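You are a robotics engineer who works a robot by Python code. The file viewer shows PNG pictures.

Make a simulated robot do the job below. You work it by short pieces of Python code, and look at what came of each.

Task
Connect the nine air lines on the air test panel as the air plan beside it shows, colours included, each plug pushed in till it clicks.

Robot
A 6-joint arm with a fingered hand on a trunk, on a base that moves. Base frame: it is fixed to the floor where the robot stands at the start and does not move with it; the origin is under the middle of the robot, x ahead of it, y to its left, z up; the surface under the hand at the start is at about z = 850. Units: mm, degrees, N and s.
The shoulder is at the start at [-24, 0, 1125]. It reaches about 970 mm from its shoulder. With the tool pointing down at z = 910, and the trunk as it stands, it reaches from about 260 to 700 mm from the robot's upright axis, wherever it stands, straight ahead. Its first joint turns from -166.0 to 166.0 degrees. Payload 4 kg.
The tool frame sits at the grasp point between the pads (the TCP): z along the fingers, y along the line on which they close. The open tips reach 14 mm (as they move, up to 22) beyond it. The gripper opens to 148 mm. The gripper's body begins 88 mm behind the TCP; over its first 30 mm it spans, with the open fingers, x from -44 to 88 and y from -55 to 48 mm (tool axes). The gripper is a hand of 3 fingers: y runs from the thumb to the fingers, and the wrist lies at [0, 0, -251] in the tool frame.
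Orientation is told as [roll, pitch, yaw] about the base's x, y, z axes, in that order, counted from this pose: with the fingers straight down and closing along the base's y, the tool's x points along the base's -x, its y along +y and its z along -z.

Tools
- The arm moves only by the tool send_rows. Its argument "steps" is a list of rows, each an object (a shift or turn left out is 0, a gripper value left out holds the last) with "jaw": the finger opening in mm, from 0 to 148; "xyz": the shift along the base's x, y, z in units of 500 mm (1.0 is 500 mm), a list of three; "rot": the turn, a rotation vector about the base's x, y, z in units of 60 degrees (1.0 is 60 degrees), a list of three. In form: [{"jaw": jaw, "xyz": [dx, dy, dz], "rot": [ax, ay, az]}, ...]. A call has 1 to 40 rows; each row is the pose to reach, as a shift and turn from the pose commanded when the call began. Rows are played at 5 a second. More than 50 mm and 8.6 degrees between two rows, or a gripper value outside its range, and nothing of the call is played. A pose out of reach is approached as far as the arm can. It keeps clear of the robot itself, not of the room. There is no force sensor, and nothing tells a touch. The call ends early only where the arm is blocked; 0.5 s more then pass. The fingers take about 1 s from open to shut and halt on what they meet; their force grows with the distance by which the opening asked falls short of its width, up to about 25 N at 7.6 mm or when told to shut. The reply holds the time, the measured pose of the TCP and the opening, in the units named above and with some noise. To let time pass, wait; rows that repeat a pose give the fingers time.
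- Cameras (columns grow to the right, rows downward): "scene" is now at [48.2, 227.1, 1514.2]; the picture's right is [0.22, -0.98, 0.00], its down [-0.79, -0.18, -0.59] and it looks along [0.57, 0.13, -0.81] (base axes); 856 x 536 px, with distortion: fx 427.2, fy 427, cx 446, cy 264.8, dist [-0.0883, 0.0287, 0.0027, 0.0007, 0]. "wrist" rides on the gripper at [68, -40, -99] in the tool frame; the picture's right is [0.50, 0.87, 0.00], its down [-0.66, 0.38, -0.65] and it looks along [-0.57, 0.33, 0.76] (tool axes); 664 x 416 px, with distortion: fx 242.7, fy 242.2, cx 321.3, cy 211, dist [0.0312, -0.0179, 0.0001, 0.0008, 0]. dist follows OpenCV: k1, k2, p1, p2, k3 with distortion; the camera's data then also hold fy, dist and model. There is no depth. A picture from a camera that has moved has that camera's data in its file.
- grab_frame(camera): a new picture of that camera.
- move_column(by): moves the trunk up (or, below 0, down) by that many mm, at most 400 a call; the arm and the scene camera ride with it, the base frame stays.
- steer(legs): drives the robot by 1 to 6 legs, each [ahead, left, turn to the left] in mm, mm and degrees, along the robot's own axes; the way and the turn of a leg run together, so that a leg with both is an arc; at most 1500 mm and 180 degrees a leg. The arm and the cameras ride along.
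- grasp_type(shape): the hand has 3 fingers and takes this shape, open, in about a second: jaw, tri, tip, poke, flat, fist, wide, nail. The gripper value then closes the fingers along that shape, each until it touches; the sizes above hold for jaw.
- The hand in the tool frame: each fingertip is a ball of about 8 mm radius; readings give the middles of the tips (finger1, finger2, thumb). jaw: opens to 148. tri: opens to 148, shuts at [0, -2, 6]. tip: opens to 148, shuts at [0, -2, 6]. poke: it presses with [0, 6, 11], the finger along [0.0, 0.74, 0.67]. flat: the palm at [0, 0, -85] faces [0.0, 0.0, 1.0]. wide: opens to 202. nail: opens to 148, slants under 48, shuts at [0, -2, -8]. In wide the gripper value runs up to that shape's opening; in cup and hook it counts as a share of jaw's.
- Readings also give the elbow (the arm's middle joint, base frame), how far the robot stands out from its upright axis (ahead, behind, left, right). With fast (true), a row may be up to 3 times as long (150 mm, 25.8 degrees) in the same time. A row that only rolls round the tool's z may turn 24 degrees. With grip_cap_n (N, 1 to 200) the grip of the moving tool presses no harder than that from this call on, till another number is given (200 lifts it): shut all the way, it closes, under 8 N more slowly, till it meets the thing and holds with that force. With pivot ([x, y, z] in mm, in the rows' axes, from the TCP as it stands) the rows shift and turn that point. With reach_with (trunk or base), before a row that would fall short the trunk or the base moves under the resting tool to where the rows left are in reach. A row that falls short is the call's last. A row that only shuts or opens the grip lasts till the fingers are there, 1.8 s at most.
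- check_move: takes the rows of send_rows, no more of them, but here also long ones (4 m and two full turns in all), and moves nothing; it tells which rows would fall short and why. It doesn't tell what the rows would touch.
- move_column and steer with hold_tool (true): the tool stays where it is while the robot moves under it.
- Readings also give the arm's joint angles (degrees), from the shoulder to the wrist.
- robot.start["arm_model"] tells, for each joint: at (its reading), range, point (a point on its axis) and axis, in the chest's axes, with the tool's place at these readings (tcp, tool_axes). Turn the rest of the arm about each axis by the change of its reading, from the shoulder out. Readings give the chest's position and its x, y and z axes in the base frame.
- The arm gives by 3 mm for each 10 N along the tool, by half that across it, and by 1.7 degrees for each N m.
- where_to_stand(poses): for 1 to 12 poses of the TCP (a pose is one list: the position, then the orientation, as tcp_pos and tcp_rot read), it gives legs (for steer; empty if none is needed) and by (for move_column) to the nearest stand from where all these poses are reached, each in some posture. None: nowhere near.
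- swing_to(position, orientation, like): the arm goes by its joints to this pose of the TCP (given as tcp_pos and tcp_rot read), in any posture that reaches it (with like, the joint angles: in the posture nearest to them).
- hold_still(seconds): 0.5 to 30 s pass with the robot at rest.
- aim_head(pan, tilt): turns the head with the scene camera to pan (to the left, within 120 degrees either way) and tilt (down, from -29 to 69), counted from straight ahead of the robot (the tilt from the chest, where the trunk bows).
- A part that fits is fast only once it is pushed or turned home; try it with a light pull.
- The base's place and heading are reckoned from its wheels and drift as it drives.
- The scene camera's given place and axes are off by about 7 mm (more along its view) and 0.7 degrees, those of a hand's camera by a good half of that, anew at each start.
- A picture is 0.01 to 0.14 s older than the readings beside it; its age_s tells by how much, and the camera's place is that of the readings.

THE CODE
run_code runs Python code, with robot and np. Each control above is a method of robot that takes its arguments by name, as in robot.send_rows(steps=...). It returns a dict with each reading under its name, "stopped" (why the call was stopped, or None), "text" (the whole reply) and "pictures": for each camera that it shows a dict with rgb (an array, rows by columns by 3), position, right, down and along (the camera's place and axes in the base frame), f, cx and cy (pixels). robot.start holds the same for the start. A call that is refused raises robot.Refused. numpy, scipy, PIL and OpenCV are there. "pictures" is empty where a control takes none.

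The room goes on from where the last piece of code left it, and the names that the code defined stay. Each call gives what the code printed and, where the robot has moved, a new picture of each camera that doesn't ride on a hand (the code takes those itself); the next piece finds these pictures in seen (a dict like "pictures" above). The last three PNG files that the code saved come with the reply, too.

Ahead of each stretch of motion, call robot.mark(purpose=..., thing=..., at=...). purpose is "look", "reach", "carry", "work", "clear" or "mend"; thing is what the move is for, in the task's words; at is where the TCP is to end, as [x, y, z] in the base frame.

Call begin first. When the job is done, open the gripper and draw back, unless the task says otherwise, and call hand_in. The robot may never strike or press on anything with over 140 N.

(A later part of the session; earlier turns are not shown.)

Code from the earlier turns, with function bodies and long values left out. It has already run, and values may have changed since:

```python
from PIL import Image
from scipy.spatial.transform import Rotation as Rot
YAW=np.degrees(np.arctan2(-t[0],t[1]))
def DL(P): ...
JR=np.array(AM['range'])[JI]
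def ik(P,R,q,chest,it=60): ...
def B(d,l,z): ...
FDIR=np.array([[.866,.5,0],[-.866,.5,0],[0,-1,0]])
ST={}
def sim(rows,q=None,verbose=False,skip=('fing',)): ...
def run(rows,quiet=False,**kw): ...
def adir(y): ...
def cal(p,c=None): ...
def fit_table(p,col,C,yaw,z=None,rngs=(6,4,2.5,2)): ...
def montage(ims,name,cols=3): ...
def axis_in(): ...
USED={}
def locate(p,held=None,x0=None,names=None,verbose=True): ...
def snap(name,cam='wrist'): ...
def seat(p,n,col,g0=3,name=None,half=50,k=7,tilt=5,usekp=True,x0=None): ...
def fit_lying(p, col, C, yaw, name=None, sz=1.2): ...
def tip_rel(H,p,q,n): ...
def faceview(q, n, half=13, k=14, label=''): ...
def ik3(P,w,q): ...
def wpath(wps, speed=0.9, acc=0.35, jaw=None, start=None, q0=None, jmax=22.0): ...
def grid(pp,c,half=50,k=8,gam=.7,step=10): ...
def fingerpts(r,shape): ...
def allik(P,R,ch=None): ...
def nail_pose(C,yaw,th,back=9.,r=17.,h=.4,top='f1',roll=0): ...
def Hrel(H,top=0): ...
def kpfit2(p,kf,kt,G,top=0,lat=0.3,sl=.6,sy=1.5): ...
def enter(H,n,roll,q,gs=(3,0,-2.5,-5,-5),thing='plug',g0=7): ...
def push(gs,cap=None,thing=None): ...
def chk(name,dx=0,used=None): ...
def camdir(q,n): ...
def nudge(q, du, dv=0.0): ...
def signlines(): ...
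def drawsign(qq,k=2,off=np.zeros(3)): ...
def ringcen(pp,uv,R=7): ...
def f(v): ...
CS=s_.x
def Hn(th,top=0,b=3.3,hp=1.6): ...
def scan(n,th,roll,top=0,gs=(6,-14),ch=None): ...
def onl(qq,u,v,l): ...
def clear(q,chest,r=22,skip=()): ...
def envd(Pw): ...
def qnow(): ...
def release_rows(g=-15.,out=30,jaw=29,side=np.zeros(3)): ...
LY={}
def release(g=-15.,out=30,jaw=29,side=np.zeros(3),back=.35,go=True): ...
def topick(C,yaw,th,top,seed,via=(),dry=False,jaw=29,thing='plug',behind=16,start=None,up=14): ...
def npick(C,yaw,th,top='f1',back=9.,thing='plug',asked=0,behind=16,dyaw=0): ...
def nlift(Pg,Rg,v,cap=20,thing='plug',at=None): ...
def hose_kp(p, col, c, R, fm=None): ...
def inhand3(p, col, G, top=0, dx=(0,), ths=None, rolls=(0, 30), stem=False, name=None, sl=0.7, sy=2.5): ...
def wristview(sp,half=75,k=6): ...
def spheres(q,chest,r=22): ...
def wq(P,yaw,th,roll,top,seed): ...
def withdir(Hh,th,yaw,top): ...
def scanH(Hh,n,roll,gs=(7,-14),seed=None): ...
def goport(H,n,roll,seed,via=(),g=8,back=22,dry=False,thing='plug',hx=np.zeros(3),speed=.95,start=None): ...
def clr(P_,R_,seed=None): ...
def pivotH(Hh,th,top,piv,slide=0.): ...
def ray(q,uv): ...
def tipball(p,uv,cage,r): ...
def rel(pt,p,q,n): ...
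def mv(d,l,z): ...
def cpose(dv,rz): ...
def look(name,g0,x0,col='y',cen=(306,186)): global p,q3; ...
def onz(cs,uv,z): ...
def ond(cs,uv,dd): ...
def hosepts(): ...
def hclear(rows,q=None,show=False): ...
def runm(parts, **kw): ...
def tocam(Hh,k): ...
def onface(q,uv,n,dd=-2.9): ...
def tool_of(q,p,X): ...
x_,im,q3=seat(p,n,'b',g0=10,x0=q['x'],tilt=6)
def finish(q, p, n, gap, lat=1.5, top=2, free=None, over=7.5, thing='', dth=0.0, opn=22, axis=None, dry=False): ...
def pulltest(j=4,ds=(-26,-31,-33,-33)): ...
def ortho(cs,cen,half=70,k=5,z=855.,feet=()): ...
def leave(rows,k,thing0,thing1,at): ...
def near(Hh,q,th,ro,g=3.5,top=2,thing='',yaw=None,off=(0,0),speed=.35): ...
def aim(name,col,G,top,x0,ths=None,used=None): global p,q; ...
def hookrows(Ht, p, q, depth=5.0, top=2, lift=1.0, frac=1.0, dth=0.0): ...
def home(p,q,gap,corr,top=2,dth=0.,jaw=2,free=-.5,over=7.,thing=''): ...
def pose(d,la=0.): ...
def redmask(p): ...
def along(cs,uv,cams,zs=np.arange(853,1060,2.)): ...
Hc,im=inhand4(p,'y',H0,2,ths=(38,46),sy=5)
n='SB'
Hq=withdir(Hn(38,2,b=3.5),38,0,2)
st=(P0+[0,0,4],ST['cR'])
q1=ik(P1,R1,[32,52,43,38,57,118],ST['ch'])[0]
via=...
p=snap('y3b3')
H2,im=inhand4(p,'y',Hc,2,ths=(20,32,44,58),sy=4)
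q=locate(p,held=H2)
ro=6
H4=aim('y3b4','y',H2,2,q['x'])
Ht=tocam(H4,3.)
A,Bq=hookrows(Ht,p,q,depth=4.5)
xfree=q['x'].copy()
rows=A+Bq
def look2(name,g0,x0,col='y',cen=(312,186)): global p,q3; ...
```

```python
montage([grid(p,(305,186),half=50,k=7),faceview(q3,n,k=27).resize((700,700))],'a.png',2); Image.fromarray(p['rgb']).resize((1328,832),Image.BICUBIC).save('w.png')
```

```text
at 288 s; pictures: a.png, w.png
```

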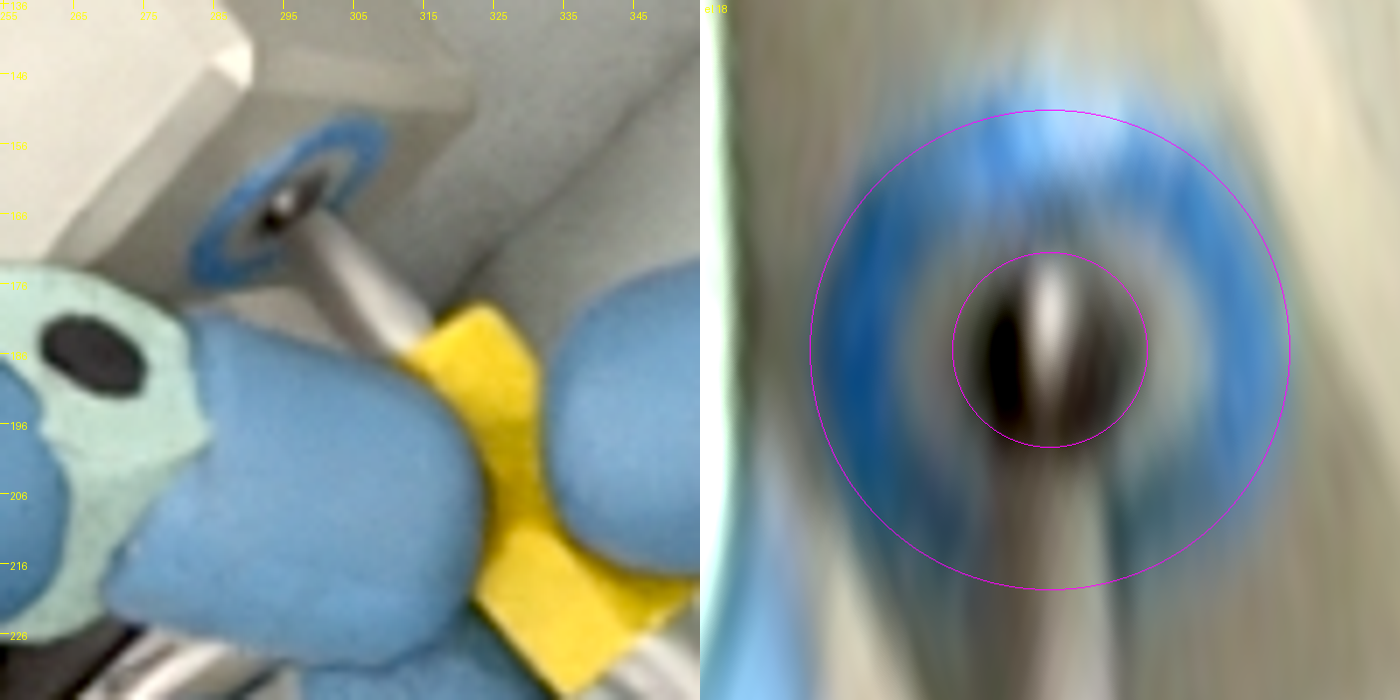

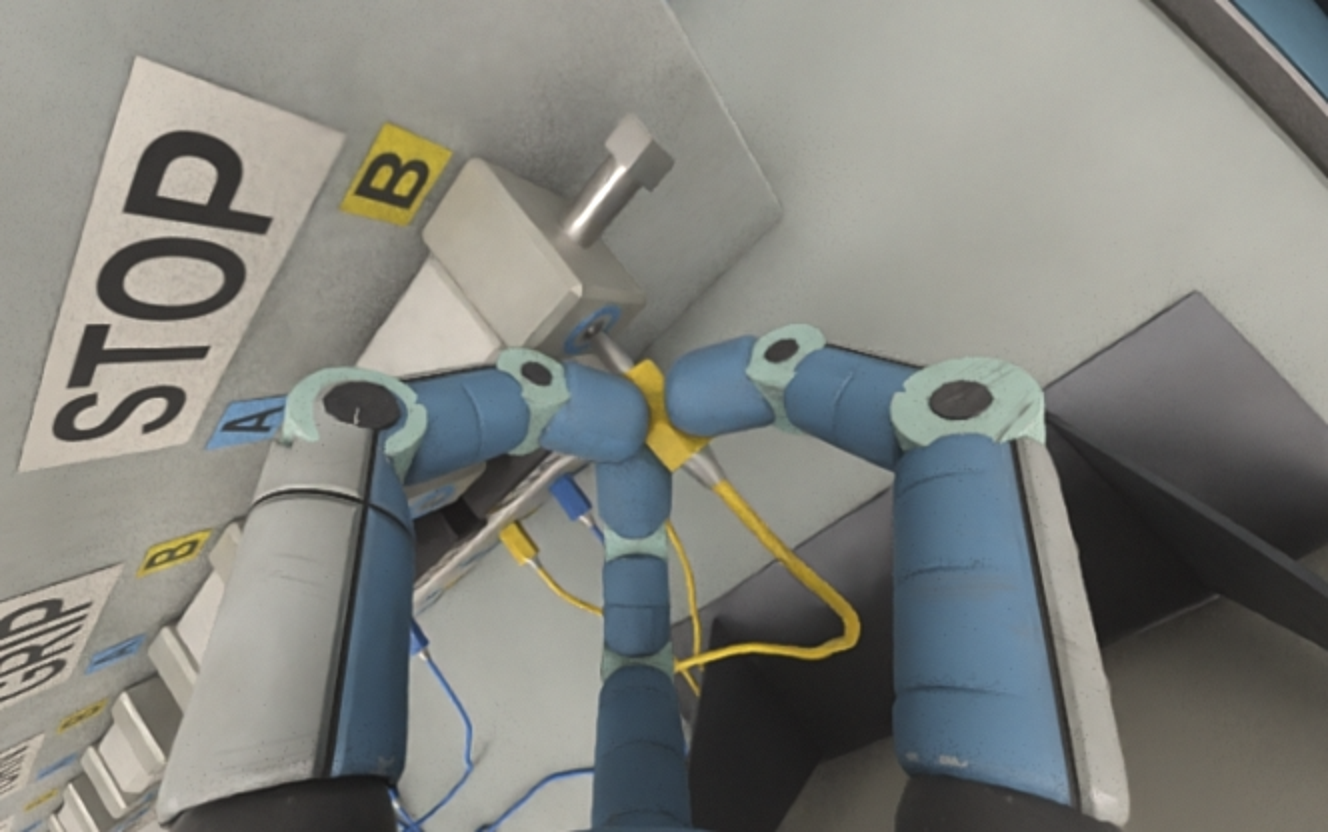

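```python
uc=camdir(q3,n); print(DL(uc)); P0=ST['cP'].copy(); R_=ST['cR'].copy(); a_in=axis_in()
sh=uc*2.3
rows=[(P0-a_in*1.8,R_,8),(P0-a_in*1.8+sh,R_,8),(P0+a_in*.5+sh,R_,8),(P0+a_in*3+sh,R_,8),(P0+a_in*3+sh,R_,8)]
robot.mark(purpose='mend',thing='yellow line plug into STOP B',at=[float(v) for v in rows[-1][0]]); run(rows); print(ST['tips'].ravel())
def look2(name,g0,x0,col='y',cen=(312,186)):
    global p,q3
    p=snap(name); x_,im,q3=seat(p,n,col,g0=g0,x0=np.array(list(x0[:3])+[0,0,0.]),tilt=6)
    if 'W' in q3: print([rel(t,p,q3,n).round(1) for t in p['tips']])
    montage([im.resize((520,520)),grid(p,cen,half=43,k=6).resize((520,520)),faceview(q3,n,k=20)],'a.png',3); return x_
x_=look2('y3b6',12,[-2.5,-.3,1.2])
```

```text
[-0.  -0.4  0.9]
t 289.1 tcp [ 733.4 -481.7 1064.5] err [-1.9  0.2  2.4] rot err 0.27 open 9.6 q [ 29.8  50.   45.5  32.9  51.2 108.4]
[ 13.8   5.9  -8.3 -12.7   4.3  -7.4   0.5  -8.1 -12.7]
SB gap 12.7 yaw 2.1 pitch -1.4 roll -13 score 43 rings {'SA': 25, 'SB': 28} hand off [-2.9 -1.2  2. ]
[array([-25.7, -11.4,   3.5]), array([-27.4,  14.6,  -1.8]), array([-18.9,   5. ,  12.2])]
at 289 s; pictures: scene, a.png
```

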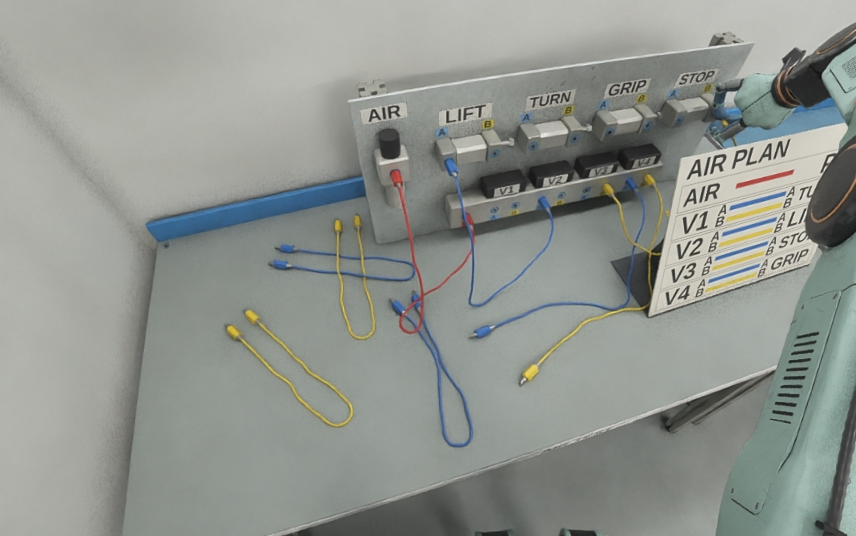

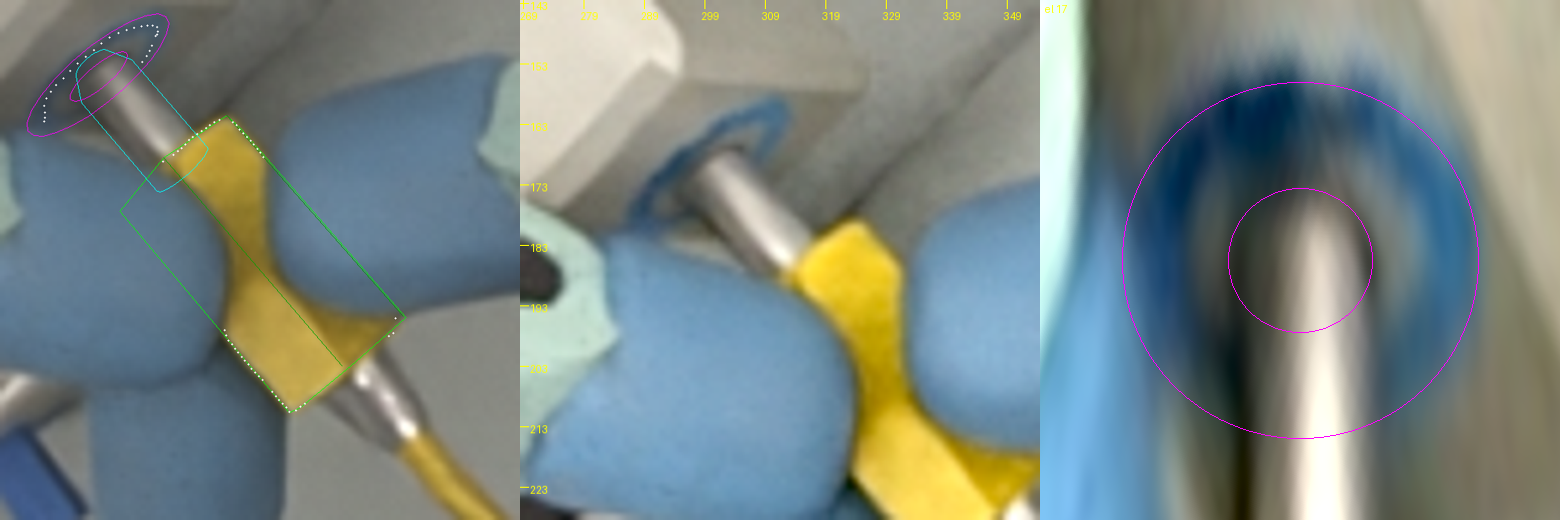

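```python
def feed(p,steps,top=2,corr=(0,0),thing='',jaw=None):
    T=p['tips']; pin=[i for i in range(3) if i!=top]; mid=(T[pin[0]]+T[pin[1]])/2; R_=ST['cR']; X0=ST['cP']+R_@mid
    u=R_@FDIR[top]; u-=axis_in()*(u@axis_in()); u/=np.linalg.norm(u); rows=[]
    for d,r in steps:
        Rw=Rot.from_rotvec(np.cross(u,-axis_in())*np.radians(r)).as_matrix()@R_; rows.append((X0+mv(d,*corr)-Rw@mid,Rw,ST['jaw'] if jaw is None else jaw))
    print(clr(*rows[-1][:2])); robot.mark(purpose='work',thing=thing,at=[float(v) for v in rows[-1][0]]); run(rows+[rows[-1]]); print(ST['tips'].ravel())
print(np.degrees(np.arcsin(ST['cR'][:,2]@axis_in())))
feed(p,[(1.8,1.5),(3.8,3.5),(5.8,5),(7.5,6)],corr=(.5,-.3),thing='yellow line plug into STOP B')
x_=look2('y3b7',6,[-3.5,-1,2])
```

```text
36.592549626705306
[(-9, 'cyl', 'fing1t'), (26, 'sign', 'hand-150'), (29, 'panel', 'fing2t'), (89, 'manif', 'fing2b')]
t 290.5 tcp [ 740.5 -479.1 1066.6] err [-2.6  2.   4. ] rot err 0.13 open 9.6 q [30.8 49.3 49.2 42.2 48.1 98.7]
[ 14.    6.8  -8.4 -13.2   4.8  -7.4  -0.3  -7.6 -10.7]
SB gap 10.0 yaw -0.1 pitch 0.2 roll -9 score 42 rings {'SA': 25, 'SB': 24} hand off [-4.4 -1.4  2.5]
[array([-20.1, -11.6,   3.2]), array([-22.1,  15.1,  -2.1]), array([-13.4,   6. ,  11. ])]
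at 291 s; pictures: scene, a.png
```

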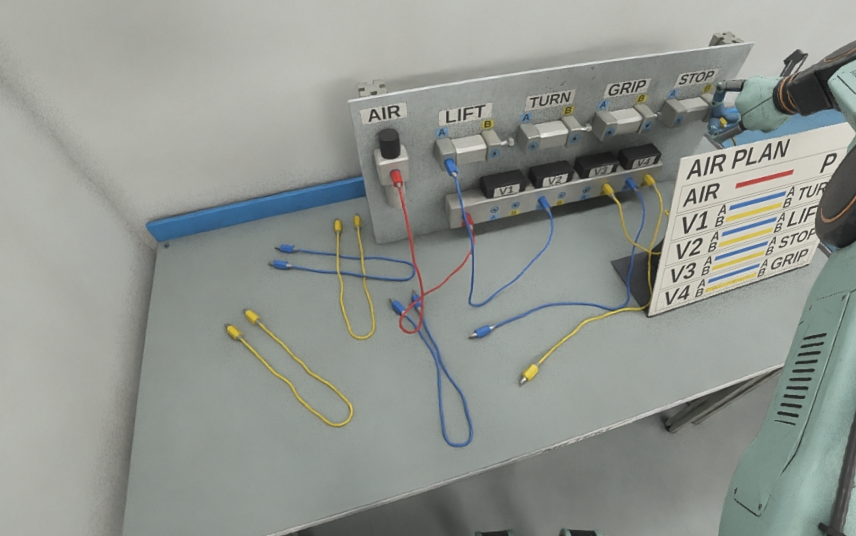

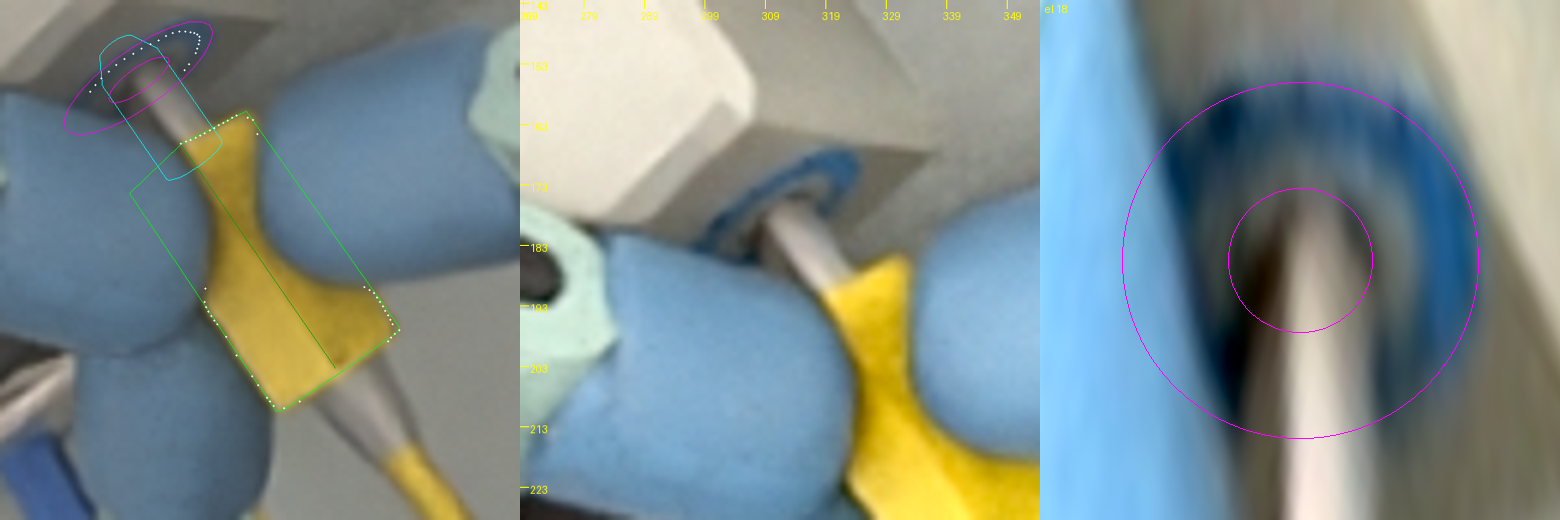

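```python
run([(ST['cP']-axis_in()*.8+[0,0,.3],ST['cR'],4)],quiet=True,grip_cap_n=200)
feed(p,[(1,2.5),(3,4.5),(5.5,5.5)],corr=(0,.5),thing='yellow line plug into STOP B')
x_=look2('y3b8',7,[-4.5,-1,2.3],cen=(322,196))
```

```text
[(-9, 'cyl', 'fing0t'), (17, 'sign', 'hand-160'), (28, 'panel', 'fing2t'), (87, 'manif', 'fing2b')]
t 292.6 tcp [ 744.1 -480.3 1067.5] err [-3.8  0.5  3.2] rot err 0.38 open 8.1 q [31.8 49.  52.5 52.  46.1 88.6]
[ 14.5   6.4  -8.  -12.2   5.5  -7.1   0.   -5.2 -12.7]
SB gap 5.8 yaw 0.9 pitch 1.0 roll -10 score 40 rings {'SA': 30, 'SB': 22} hand off [-4.6 -1.8  1.9]
[array([-14.7, -12.3,   3.6]), array([-17.9,  13.5,  -2.5]), array([-13. ,   5. ,  11.6])]
at 293 s; pictures: scene, a.png
```

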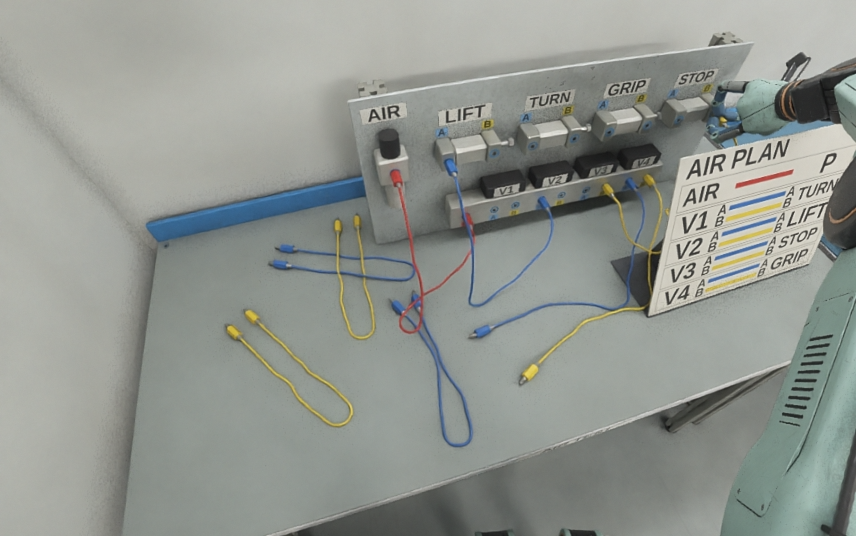

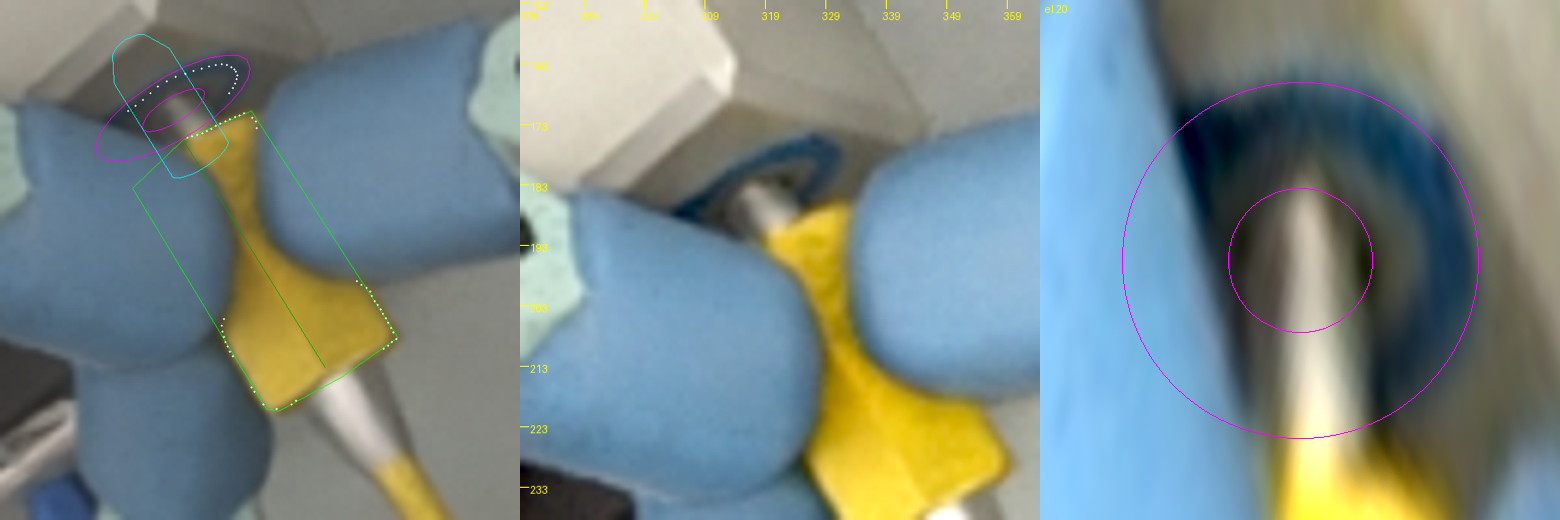

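```python
def finish2(q,p,gap,free,thb,thp,top=2,away=3.,over=7.3,thing='',col='y',dry=False,opn=21,side=0.):
    f=FDIR[top]; pt=-5.7*f+[0,0,-8.4]; R_=ST['cR']; a_in=axis_in(); u=R_@f; u-=a_in*(u@a_in); u/=np.linalg.norm(u); th0=np.degrees(np.arcsin(R_[:,2]@a_in)); v=np.cross(a_in,u)
    now=rel(pt,p,q,n); give=free[0]-q['x'][0]; now+=np.array(free[:3])-q['x'][:3]; X0=ST['cP']+R_@pt; d0=now[0]; lat0=mv(0,*now[1:])
    def pose(d,la,th,w=1.):
        Rw=Rot.from_rotvec(np.cross(u,-a_in)*np.radians(th-th0)).as_matrix()@R_; return X0+a_in*(d-d0)+(u*la+v*side-lat0)*w+u*la*(1-w)*0-Rw@pt,Rw
    db=-25-gap-4.8; ds=d0-give; l0=lat0@u; lp=lambda th:14.3-16.5*np.sin(np.radians(th)); lc=min(.5,lp(thb))
    a=[pose(ds,l0+.7,th0)+(12,),pose(ds-1.2,l0+away*.7,th0)+(opn,),pose((ds+db)/2,l0+away*.7,(th0+thb)/2)+(opn,),pose(db,lc,thb)+(opn,),pose(db,lc,thb)+(8,)]
    D=np.linspace(db+1.5,-28.8+over,max(5,int((-28.8+over-db)/3.4)+1))
    b=[pose(d,lp(t),t)+(8,) for d,t in zip(D,np.interp(D,[db,-30],[thb,thp]))]; b.append(b[-1])
    ST['fin']=dict(pose=lambda d:pose(d,lp(thp),thp),thing=thing); ST['u']=u
    print('from',now.round(1),round(th0,1),'clear',clr(*a[2][:2])[:2],clr(*a[-1][:2])[:2],clr(*pose(-29,lp(thp),thp))[:3])
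    if dry: return a,b
    robot.mark(purpose='work',thing=thing,at=[float(x) for x in b[-1][0]]); run(a+b,grip_cap_n=200); print(ST['tips'].ravel())
a,b=finish2(q3,p,5.8,[-2.6,-1,1.8],41,44,dry=True)
finish2(q3,p,5.8,[-2.6,-1,1.8],41,44,thing='yellow line plug into STOP B')
x_=look2('y3b9',1,[-9,-1,2])
```

```text
from [-14.9   2.6   0.9] 47.5 clear [(-2, 'cyl', 'fing1t'), (17, 'sign', 'hand-140')] [(4, 'cyl', 'fing2t'), (14, 'sign', 'hand-140')] [(0, 'cyl', 'fing1t'), (15, 'sign', 'hand-140'), (40, 'panel', 'fing2t')]
from [-14.9   2.6   0.9] 47.5 clear [(-2, 'cyl', 'fing1t'), (17, 'sign', 'hand-140')] [(4, 'cyl', 'fing2t'), (14, 'sign', 'hand-140')] [(0, 'cyl', 'fing1t'), (15, 'sign', 'hand-140'), (40, 'panel', 'fing2t')]
t 296.0 tcp [ 732.3 -483.7 1067.7] err [-8.9 -1.3  2.3] rot err 0.43 open 9.8 q [31.7 48.3 52.  46.1 47.2 94.3]
[ 10.1   8.6  -8.8 -10.7   7.6  -9.3   0.   -7.6 -11. ]
SB gap -0.2 yaw 1.1 pitch -1.6 roll 50 score 60 rings {'SA': 30} hand off [-8.5 -2.3  1.4]
[array([-28. , -10.7,   2.9]), array([-31.1,   9.6,  -0.8]), array([-19.9,   3.5,  12.9])]
at 296 s; pictures: scene, a.png
```

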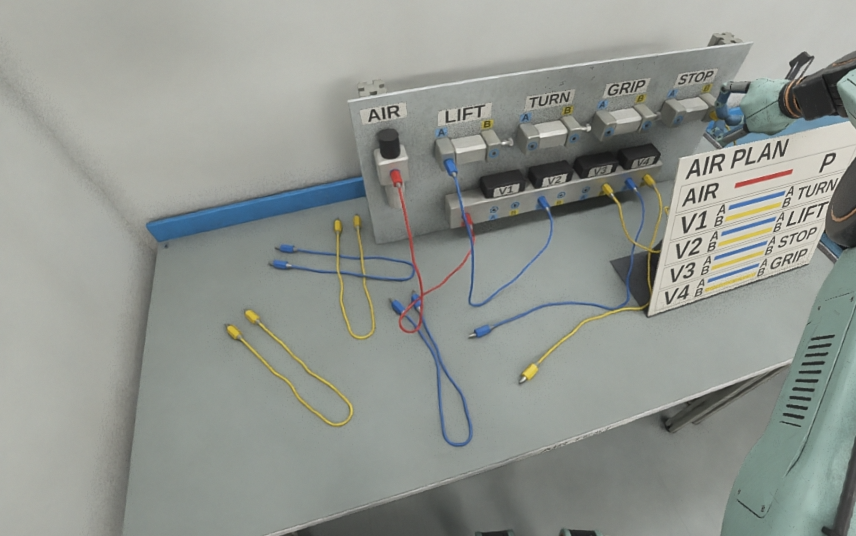

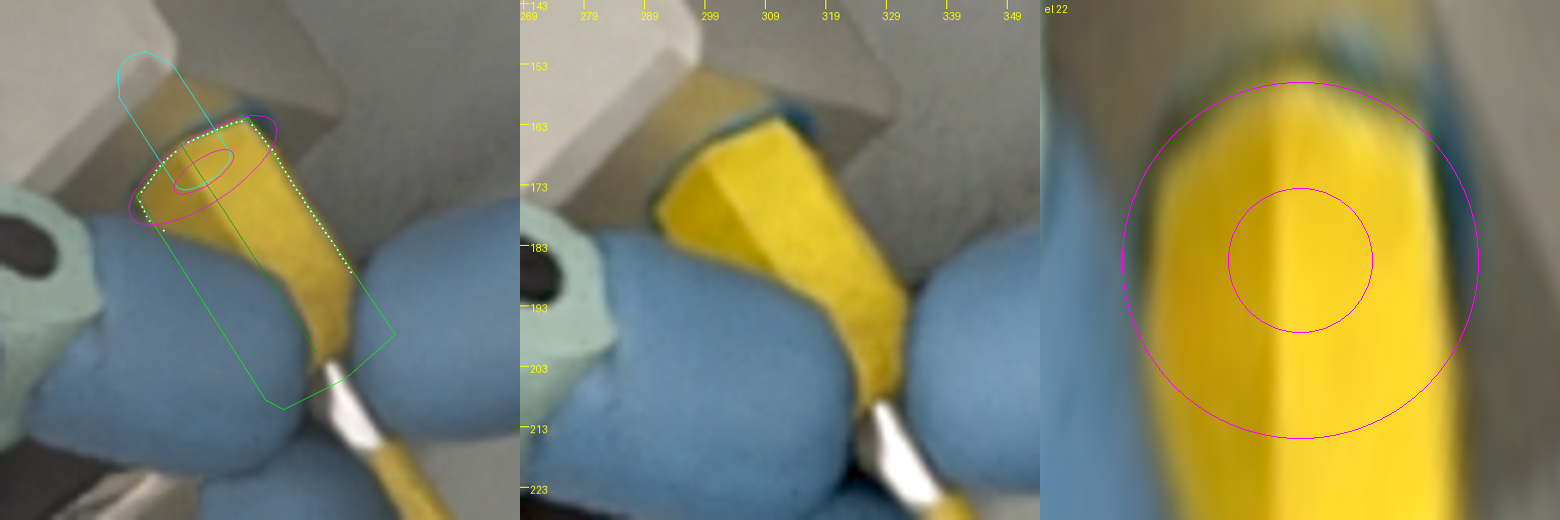

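```python
pulltest(j=5,ds=(-26,-30,-32.5,-32.5))
x_=look2('y3b10',.5,[0,-1,2])
s=snap('s214','scene'); cs=cal(s,CS)
for k,col in (('B2a','b'),('B2b','b'),('B3a','b'),('Y4a','y')):
    r_=fit_table(cs,col,*LY[k]); LY[k]=(r_[0],r_[1]); print(k,DL(r_[0]),r_[1]-YAW,r_[3])
C,yw=LY['B2b']
montage([ortho(cs,(620,160),feet=[nail_pose(C,yw+dy,39,back=8,top='th')+(26,(255,0,0))]) for dy in (0,-18)],'s.png',2)
```

```text
t 297.3 tcp [ 728.8 -481.8 1065.9] err [-1.4  0.5  0.5] rot err 0.38 open 5.2 q [32.1 47.3 54.2 47.3 46.5 92.6]
[ 10.5   5.2  -7.2 -10.2   4.   -8.7   0.   -5.5 -12.2]
no rings
SB gap -0.0 yaw -1.7 pitch -2.9 roll 47 score 69 rings {} hand off [0. 0. 0.]
B2a [639.9 141.5 859.9] 2.5705285878947564 0.7231924956291912
B2b [638.1 175.5 859.9] 22.857409973910357 0.4314961408775001
B3a [548.1  46.6 859.9] 98.61942175583776 0.3024825680726956
Y4a [452.9  -2.8 859.9] 117.65086206234808 0.2490180298483442
at 297 s; pictures: scene, a.png, s.png
```

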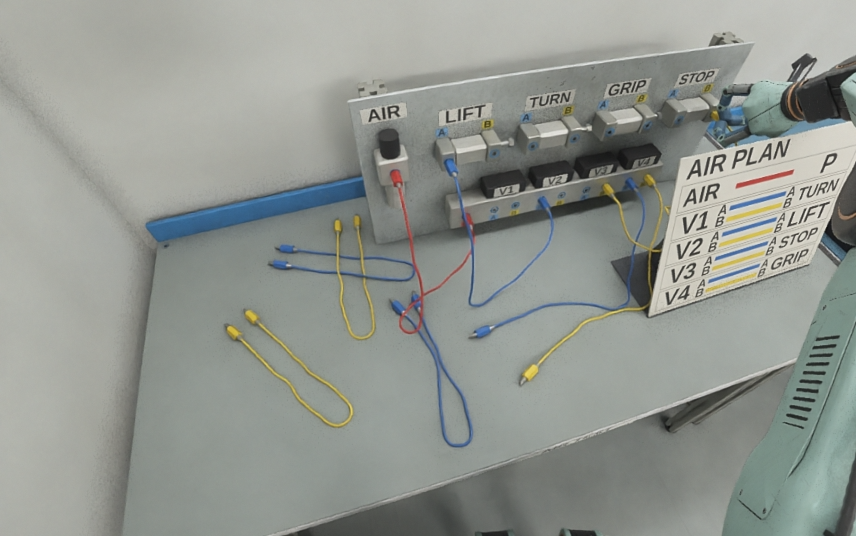

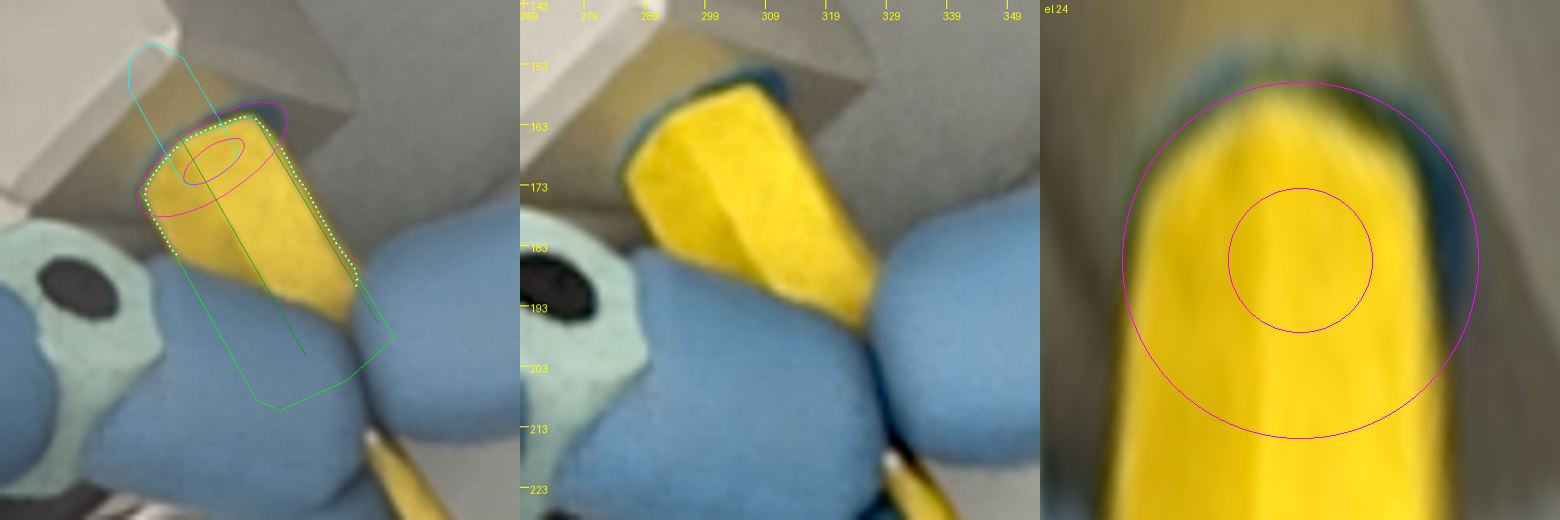

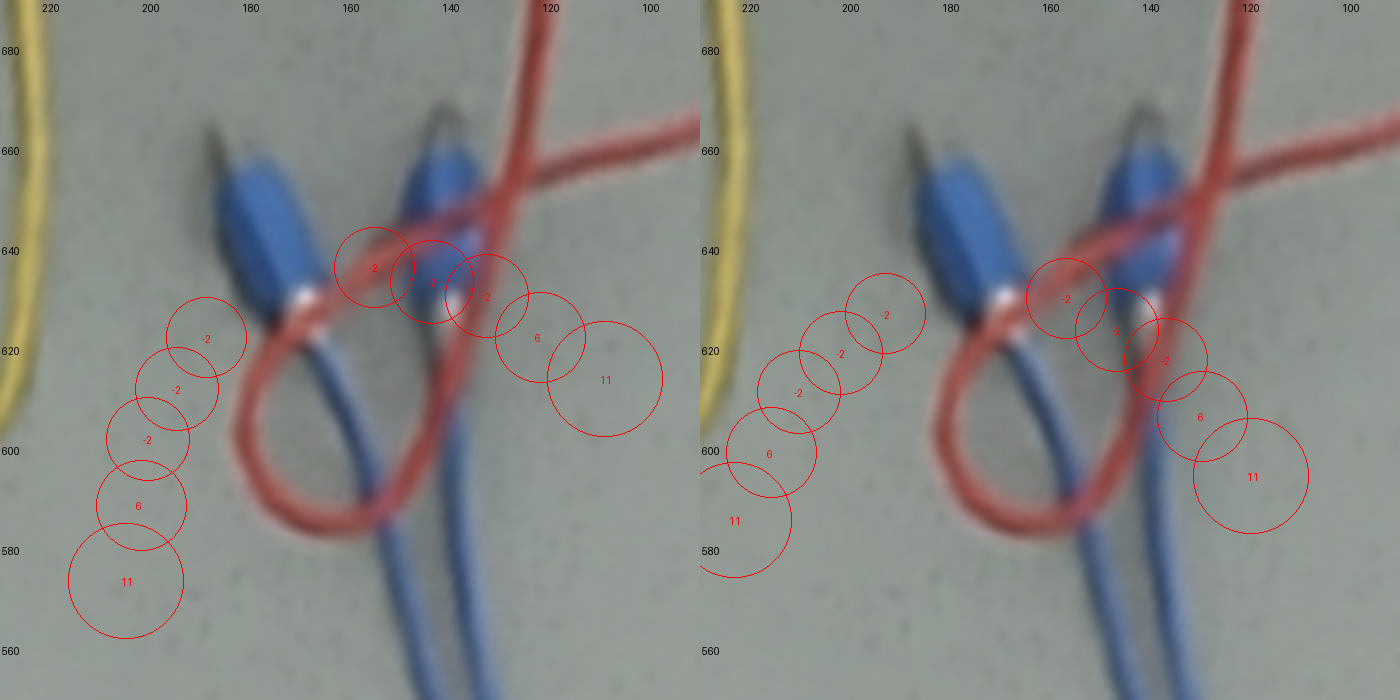

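```python
USED['SB']=1.
C,yw=LY['B2b']; dy=-14
Pg,Rg=nail_pose(C,yw+dy,39,back=8,top='th'); print([q_.round() for q_ in allik(Pg,Rg)])
P0=ST['cP']; R0_=ST['cR']; u=ST['u']
rel_rows=[(P0+u*1.5-axis_in()*.5,R0_,17),(P0+u*14-axis_in()*5,R0_,22)]
Pb=Pg-adir(yw-8)*100+[0,0,16]; qb=ik(Pb,Rg,[-12,10,130,10,-10,110],ST['ch'])[0]; print(DL(Pb),qb)
Pa=Pg-adir(yw)*22+[0,0,6]; qa=ik(Pa,Rg,qb,ST['ch'])[0]; print(qa)
for qq_ in allik(Pb,Rg): print(qq_.round())
```

```text
[array([-35.,  36., 125.,  20., -27., 166.]), array([ -35.,   36.,  125., -160.,   27.,  -14.])]
[545.2 150.5 873.4] [-35.9  28.4 143.   15.9 -37.7 172. ]
[-34.5  33.4 128.9  18.3 -28.8 167.7]
[-36.  28. 143.  16. -38. 172.]
[ -36.   28.  143. -164.   38.   -8.]
at 297 s; pictures: none, as the robot has not moved
```

```python
print(JR)
vv=[(B(720,-440,1112),[0,0,0,40,46,112]),(B(712,-340,1122),[0,0,0,38,38,117]),(B(700,-225,1120),[0,0,0,36,28,121]),(B(610,-90,1060),[0,0,0,28,4,140]),(B(515,50,960),None),(B(505,138,895),qb+[0,0,0,1,2,-2]),(Pb,qb),(Pg-adir(yw-4)*55+[0,0,9],None),(Pa,qa)]
rows=rel_rows+wpath(vv,jaw=26,start=rel_rows[-1][:2],speed=.95,acc=.35); rows[-1]=(Pa,Rg,26)
sim(rows,skip=('fing0','fing1','fing2'),verbose=True); hclear(rows[:-4])
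```

```text
[[-164.  164.]
 [ -84.  118.]
 [   2.  147.]
 [-164.  164.]
 [-115.  115.]
 [-172.  172.]]
0 [ 729.7 -481.8 1066.8] [32.1 47.3 53.9 47.3 46.8 92.4] 0.0 0 (12, 'sign', 'hand-140')
1 [ 725.3 -476.9 1078.3] [32.2 45.4 55.8 47.3 47.  92.4] 0.0 2 (14, 'sign', 'hand-130')
2 [ 724.5 -473.9 1086.2] [31.8 44.3 56.2 45.6 46.9 97.1] 0.0 5 (17, 'sign', 'hand-120')
3 [ 722.4 -460.4 1101.7] [ 30.7  41.3  58.4  42.2  46.6 106.2] 0.0 9 (26, 'sign', 'hand-110')
4 [ 718.  -418.3 1116.2] [ 28.   35.   66.3  39.3  44.7 113.9] 0.0 8 (38, 'sign', 'hand-101')
5 [ 714.6 -371.5 1120.9] [ 24.8  29.1  75.4  38.5  40.7 115.8] 0.0 9 (41, 'sign', 'hand-101')
6 [ 710.7 -324.6 1122. ] [ 21.2  24.   83.4  37.8  36.7 117.6] 0.0 8 (41, 'sign', 'hand-92')
7 [ 706.8 -277.6 1121.4] [ 17.3  19.6  90.4  37.1  33.1 118.9] 0.0 7 (39, 'sign', 'hand-92')
8 [ 701.  -230.8 1120.2] [ 13.1  15.4  97.2  36.2  28.7 120.7] 0.0 7 (37, 'sign', 'fing5a')
9 [ 685.1 -187.6 1112.6] [  8.7  10.9 105.3  34.4  22.6 124.5] 0.0 8 (26, 'sign', 'fing5a')
10 [ 659.4 -151.8 1096.2] [  4.8   6.9 114.1  32.1  16.  129.9] 0.0 9 (41, 'sign', 'fing4a')
11 [ 631.9 -118.7 1076.8] [  0.9   3.7 122.4  29.9   9.4 135.5] 0.0 8 (71, 'sign', 'cam')
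12 [ 606.2  -84.6 1056.9] [ -3.5   1.5 129.8  28.1   3.  140.3] 0.0 7 (95, 'sign', 'cam')
13 [ 580.3  -51.3 1035.9] [ -8.    0.2 136.5  26.4  -2.9 144.9] 0.0 7 (128, 'sign', 'cam')
14 [ 554.   -19.6 1012.9] [-12.6   0.1 142.5  24.5  -8.6 149.5] 0.0 6 (145, 'plugs', 'fing4t')
15 [530.6  12.8 988.1] [-17.7   1.7 147.   22.8 -14.4 154. ] 3.5 6 (135, 'table', 'fing3b')
16 [515.3  48.3 961.3] [-23.4   5.5 147.   21.3 -20.5 158.5] 35.7 6 (123, 'table', 'fing3b')
17 [509.6  86.9 934.8] [-29.3  11.4 147.   19.5 -27.  163.3] 44.0 6 (99, 'table', 'fing3b')
18 [505.7 125.1 907.6] [-34.7  18.3 147.   17.7 -33.4 168.2] 38.2 7 (68, 'table', 'fing3b')
19 [526.4 146.8 879.4] [-36.3  26.2 146.   16.1 -37.3 171.6] 0.0 8 (27, 'table', 'fing3b')
20 [571.4 155.  868.7] [-35.3  30.3 138.4  16.6 -35.3 170.9] 0.0 8 (15, 'table', 'fing3b')
21 [605.1 162.3 864.8] [-34.6  32.3 132.1  17.7 -30.9 168.7] 0.0 6 (12, 'table', 'fing3b')
22 [621.6 167.6 863.4] [-34.5  33.4 128.9  18.3 -28.8 167.7] 0.0 3 (10, 'table', 'fing3b')
rows 23 end q [-34.5  33.4 128.9  18.3 -28.8 167.7] max dq 9 max err 44.0 clear (10, 'table', 'fing3b', 22)
hoses {'LA': (97, 'fing2t', 16), 'AIR': (46, 'fing0t', 18), '2A': (165, 'fing1a', 16)}
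at 297 s; pictures: none, as the robot has not moved
```

```python
dy=-11; Pg,Rg=nail_pose(C,yw+dy,39,back=8,top='th'); Pa=Pg-adir(yw)*22+[0,0,6]; qa=ik(Pa,Rg,[-34,33,129,18,-29,167],ST['ch'])[0]
def wp(d,l,z,yaw,th,seed,roll=0,top='th'):
    P_=B(d,l,z); q_=wq(P_,yaw,th,roll,top,seed); print((d,l,z),q_.round()); return (P_,q_)
vv=[(B(720,-440,1112),[0,0,0,40,46,112]),(B(712,-340,1122),[0,0,0,36,40,117]),(B(700,-225,1120),[0,0,0,30,34,124]),
    wp(610,-85,1060,12,24,[0,2,120,20,20,130]),wp(535,45,975,26,22,[-18,5,135,40,5,110]),wp(524,132,902,26,27,[-30,20,140,50,-15,120]),wp(562,152,872,19,35,[-33,28,138,25,-28,155]),(Pa,qa)]
rows=rel_rows+wpath(vv,jaw=26,start=rel_rows[-1][:2],speed=.95,acc=.35); rows[-1]=(Pa,Rg,26)
sim(rows,skip=('fing0','fing1','fing2'),verbose=True); hclear(rows[:-5])
```

```text
(610, -85, 1060) [  2.   7. 115.  23.  32. 132.]
(535, 45, 975) [-14.   6. 134.  35.  16. 118.]
Traceback (most recent call last):
  File "code232", line 5, in <module>
    wp(610,-85,1060,12,24,[0,2,120,20,20,130]),wp(535,45,975,26,22,[-18,5,135,40,5,110]),wp(524,132,902,26,27,[-30,20,140,50,-15,120]),wp(562,152,872,19,35,[-33,28,138,25,-28,155]),(Pa,qa)]
                                                                                         ~~^^^^^^^^^^^^^^^^^^^^^^^^^^^^^^^^^^^^^^^^^^^
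  File "code232", line 3, in wp
    P_=B(d,l,z); q_=wq(P_,yaw,th,roll,top,seed); print((d,l,z),q_.round()); return (P_,q_)
                    ~~^^^^^^^^^^^^^^^^^^^^^^^^^
  File "code159", line 23, in wq
    q,e=ik(P,handR(YAW+yaw,th,roll,top),seed,ST['ch']); assert e<.5,(q,e); return q
                                                               ^^^^
AssertionError: (array([-27.3,  17.9, 140.5, -18.9, -11.8, 172. ]), 37.74853136473827)
at 297 s; pictures: none, as the robot has not moved
```

```python
vv=[(B(720,-440,1112),[0,0,0,40,46,112]),(B(712,-340,1122),[0,0,0,36,40,117]),(B(700,-225,1120),[0,0,0,30,35,124]),(B(610,-85,1060),[0,0,0,24,28,132]),
    (B(535,45,975),[0,0,0,24,11,140]),(B(522,130,902),[0,0,0,24,-13,152]),(B(562,152,872),[0,0,0,23,-27,160]),(Pa,qa)]
rows=rel_rows+wpath(vv,jaw=26,start=rel_rows[-1][:2],speed=.95,acc=.35); rows[-1]=(Pa,Rg,26)
sim(rows,skip=('fing0','fing1','fing2'),verbose=True); hclear(rows[:-5])
def att(R_,top=2):
    z=DL(R_[:,2]); f=DL(R_@FDIR[top]); L=np.cross(f,z); return 'lean %.0f head %.0f roll %.0f'%(np.degrees(np.arccos(-z[2])),np.degrees(np.arctan2(-L[0],L[1])),np.degrees(np.arcsin(L[2])))
for r in rows[-9:]: print(DL(r[0]).round(),att(r[1]),[DL(r[0]+r[1]@(f*21+[0,0,-8])).round().tolist() for f in FDIR])
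```

```text
0 [ 729.7 -481.8 1066.8] [32.1 47.3 53.9 47.3 46.8 92.4] 0.0 0 (12, 'sign', 'hand-140')
1 [ 725.3 -476.9 1078.3] [32.2 45.4 55.8 47.3 47.  92.4] 0.0 2 (14, 'sign', 'hand-130')
2 [ 724.5 -474.2 1085.7] [31.9 44.4 56.2 45.8 46.9 96.8] 0.0 4 (16, 'sign', 'hand-120')
3 [ 722.7 -462.1 1100.4] [ 30.9  41.6  58.2  42.9  46.6 105.4] 0.0 9 (25, 'sign', 'hand-110')
4 [ 718.3 -422.4 1115.6] [ 28.2  35.6  65.3  38.9  45.1 113.6] 0.0 8 (38, 'sign', 'hand-101')
5 [ 715.  -377.  1120.6] [ 25.1  30.   73.5  37.3  42.2 115.5] 0.0 8 (42, 'sign', 'hand-101')
6 [ 711.2 -331.3 1122. ] [ 21.7  25.3  80.5  35.6  39.6 117.5] 0.0 7 (44, 'sign', 'fing5b')
7 [ 707.5 -285.7 1121.5] [ 18.   21.4  86.2  33.2  37.6 120.2] 0.0 6 (41, 'sign', 'fing5b')
8 [ 702.4 -240.1 1120.5] [ 14.1  17.8  91.5  30.8  35.7 123.1] 0.0 5 (43, 'sign', 'hand-92')
9 [ 690.2 -196.6 1115.6] [ 10.4  14.2  97.2  28.5  33.7 125.6] 0.0 6 (35, 'sign', 'fing5a')
10 [ 666.9 -159.9 1101.4] [  7.5  11.  103.6  26.5  32.2 127.7] 0.0 6 (34, 'sign', 'fing4a')
11 [ 640.6 -126.9 1083.6] [  4.8   8.3 109.8  24.9  30.6 129.6] 0.0 6 (56, 'sign', 'fing4a')
12 [ 615.5  -93.6 1064.6] [  1.9   6.2 115.7  24.1  28.6 131.5] 0.0 6 (81, 'sign', 'cam')
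13 [ 593.   -58.6 1045.4] [ -1.6   4.5 121.4  24.   25.7 133.5] 0.0 6 (104, 'sign', 'cam')
14 [ 570.   -24.9 1024.5] [ -5.6   3.5 126.9  24.   21.9 135.3] 0.0 6 (117, 'plugs', 'fing4t')
15 [ 549.4    8.9 1001.4] [-10.3   3.6 131.9  24.   17.2 137.2] 0.0 5 (126, 'plugs', 'fing4t')
16 [535.2  44.  975.8] [-15.9   5.4 135.6  24.1  11.2 139.8] 0.0 6 (133, 'table', 'fing3a')
17 [528.1  79.6 947.9] [-22.3   9.2 138.2  24.3   3.3 143.4] 0.0 8 (105, 'table', 'fing3b')
18 [523.1 114.2 918.2] [-28.9  14.4 140.3  24.1  -6.8 148.6] 0.0 10 (73, 'table', 'fing3b')
19 [533.2 141.3 886.1] [-34.6  22.3 140.6  23.8 -20.5 155.4] 0.0 14 (36, 'table', 'fing3b')
20 [572.8 155.8 869.2] [-35.6  28.9 135.8  22.1 -27.5 161.9] 0.0 7 (17, 'table', 'fing3b')
21 [605.  164.4 864.1] [-34.2  32.  131.4  16.2 -28.3 167.1] 0.0 6 (11, 'table', 'fing3b')
22 [621.6 167.8 863.4] [-33.3  33.2 129.1  12.6 -28.4 169.6] 0.0 4 (10, 'table', 'fing3b')
rows 23 end q [-33.3  33.2 129.1  12.6 -28.4 169.6] max dq 14 max err 0.0 clear (10, 'table', 'fing3b', 22)
hoses {'LA': (89, 'fing2t', 15), 'AIR': (78, 'fing2t', 17), '2A': (162, 'fing2a', 16)}
[ 570.  -25. 1024.] lean 24 head 13 roll 0 [[561.0, -45.0, 1028.0], [554.0, -10.0, 1028.0], [586.0, -21.0, 1040.0]]
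[ 549.    9. 1001.] lean 23 head 14 roll 0 [[541.0, -12.0, 1005.0], [533.0, 23.0, 1005.0], [565.0, 13.0, 1017.0]]
[535.  44. 976.] lean 22 head 16 roll 0 [[528.0, 23.0, 979.0], [518.0, 58.0, 979.0], [551.0, 48.0, 991.0]]
[528.  80. 948.] lean 23 head 17 roll -1 [[521.0, 59.0, 951.0], [511.0, 93.0, 951.0], [544.0, 85.0, 963.0]]
[523. 114. 918.] lean 25 head 17 roll -2 [[516.0, 93.0, 922.0], [505.0, 128.0, 920.0], [538.0, 119.0, 934.0]]
[533. 141. 886.] lean 30 head 15 roll -4 [[525.0, 120.0, 889.0], [516.0, 155.0, 887.0], [547.0, 146.0, 903.0]]
[573. 156. 869.] lean 35 head 11 roll -3 [[563.0, 135.0, 871.0], [556.0, 171.0, 869.0], [585.0, 159.0, 888.0]]
[605. 164. 864.] lean 38 head 11 roll -1 [[596.0, 144.0, 864.0], [589.0, 180.0, 864.0], [617.0, 167.0, 883.0]]
[622. 168. 863.] lean 39 head 12 roll 0 [[612.0, 147.0, 863.0], [605.0, 183.0, 863.0], [633.0, 170.0, 883.0]]
at 297 s; pictures: none, as the robot has not moved
```

```python
leave(rows,2,'yellow line plug at STOP B','blue line plug',Pg)
p=snap('b2b1'); r_=fit_lying(p,'b',C,yw,'a.png',sz=.6); Image.fromarray(p['rgb']).resize((1328,832),Image.BICUBIC).save('w.png')
s=snap('s215','scene'); grid(s,(420,290),half=90,k=5).save('s.png')
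```

```text
t 302.8 tcp [621.6 168.6 863.7] err [-0.   0.8  0.3] rot err 0.22 open 25.6 q [-33.5  33.1 129.   13.2 -28.2 169.1]
plug [636.2 174.9 859.7] yaw 24.6 edges 65 13 True rms 0.17
at 303 s; pictures: scene, a.png, w.png, s.png
```

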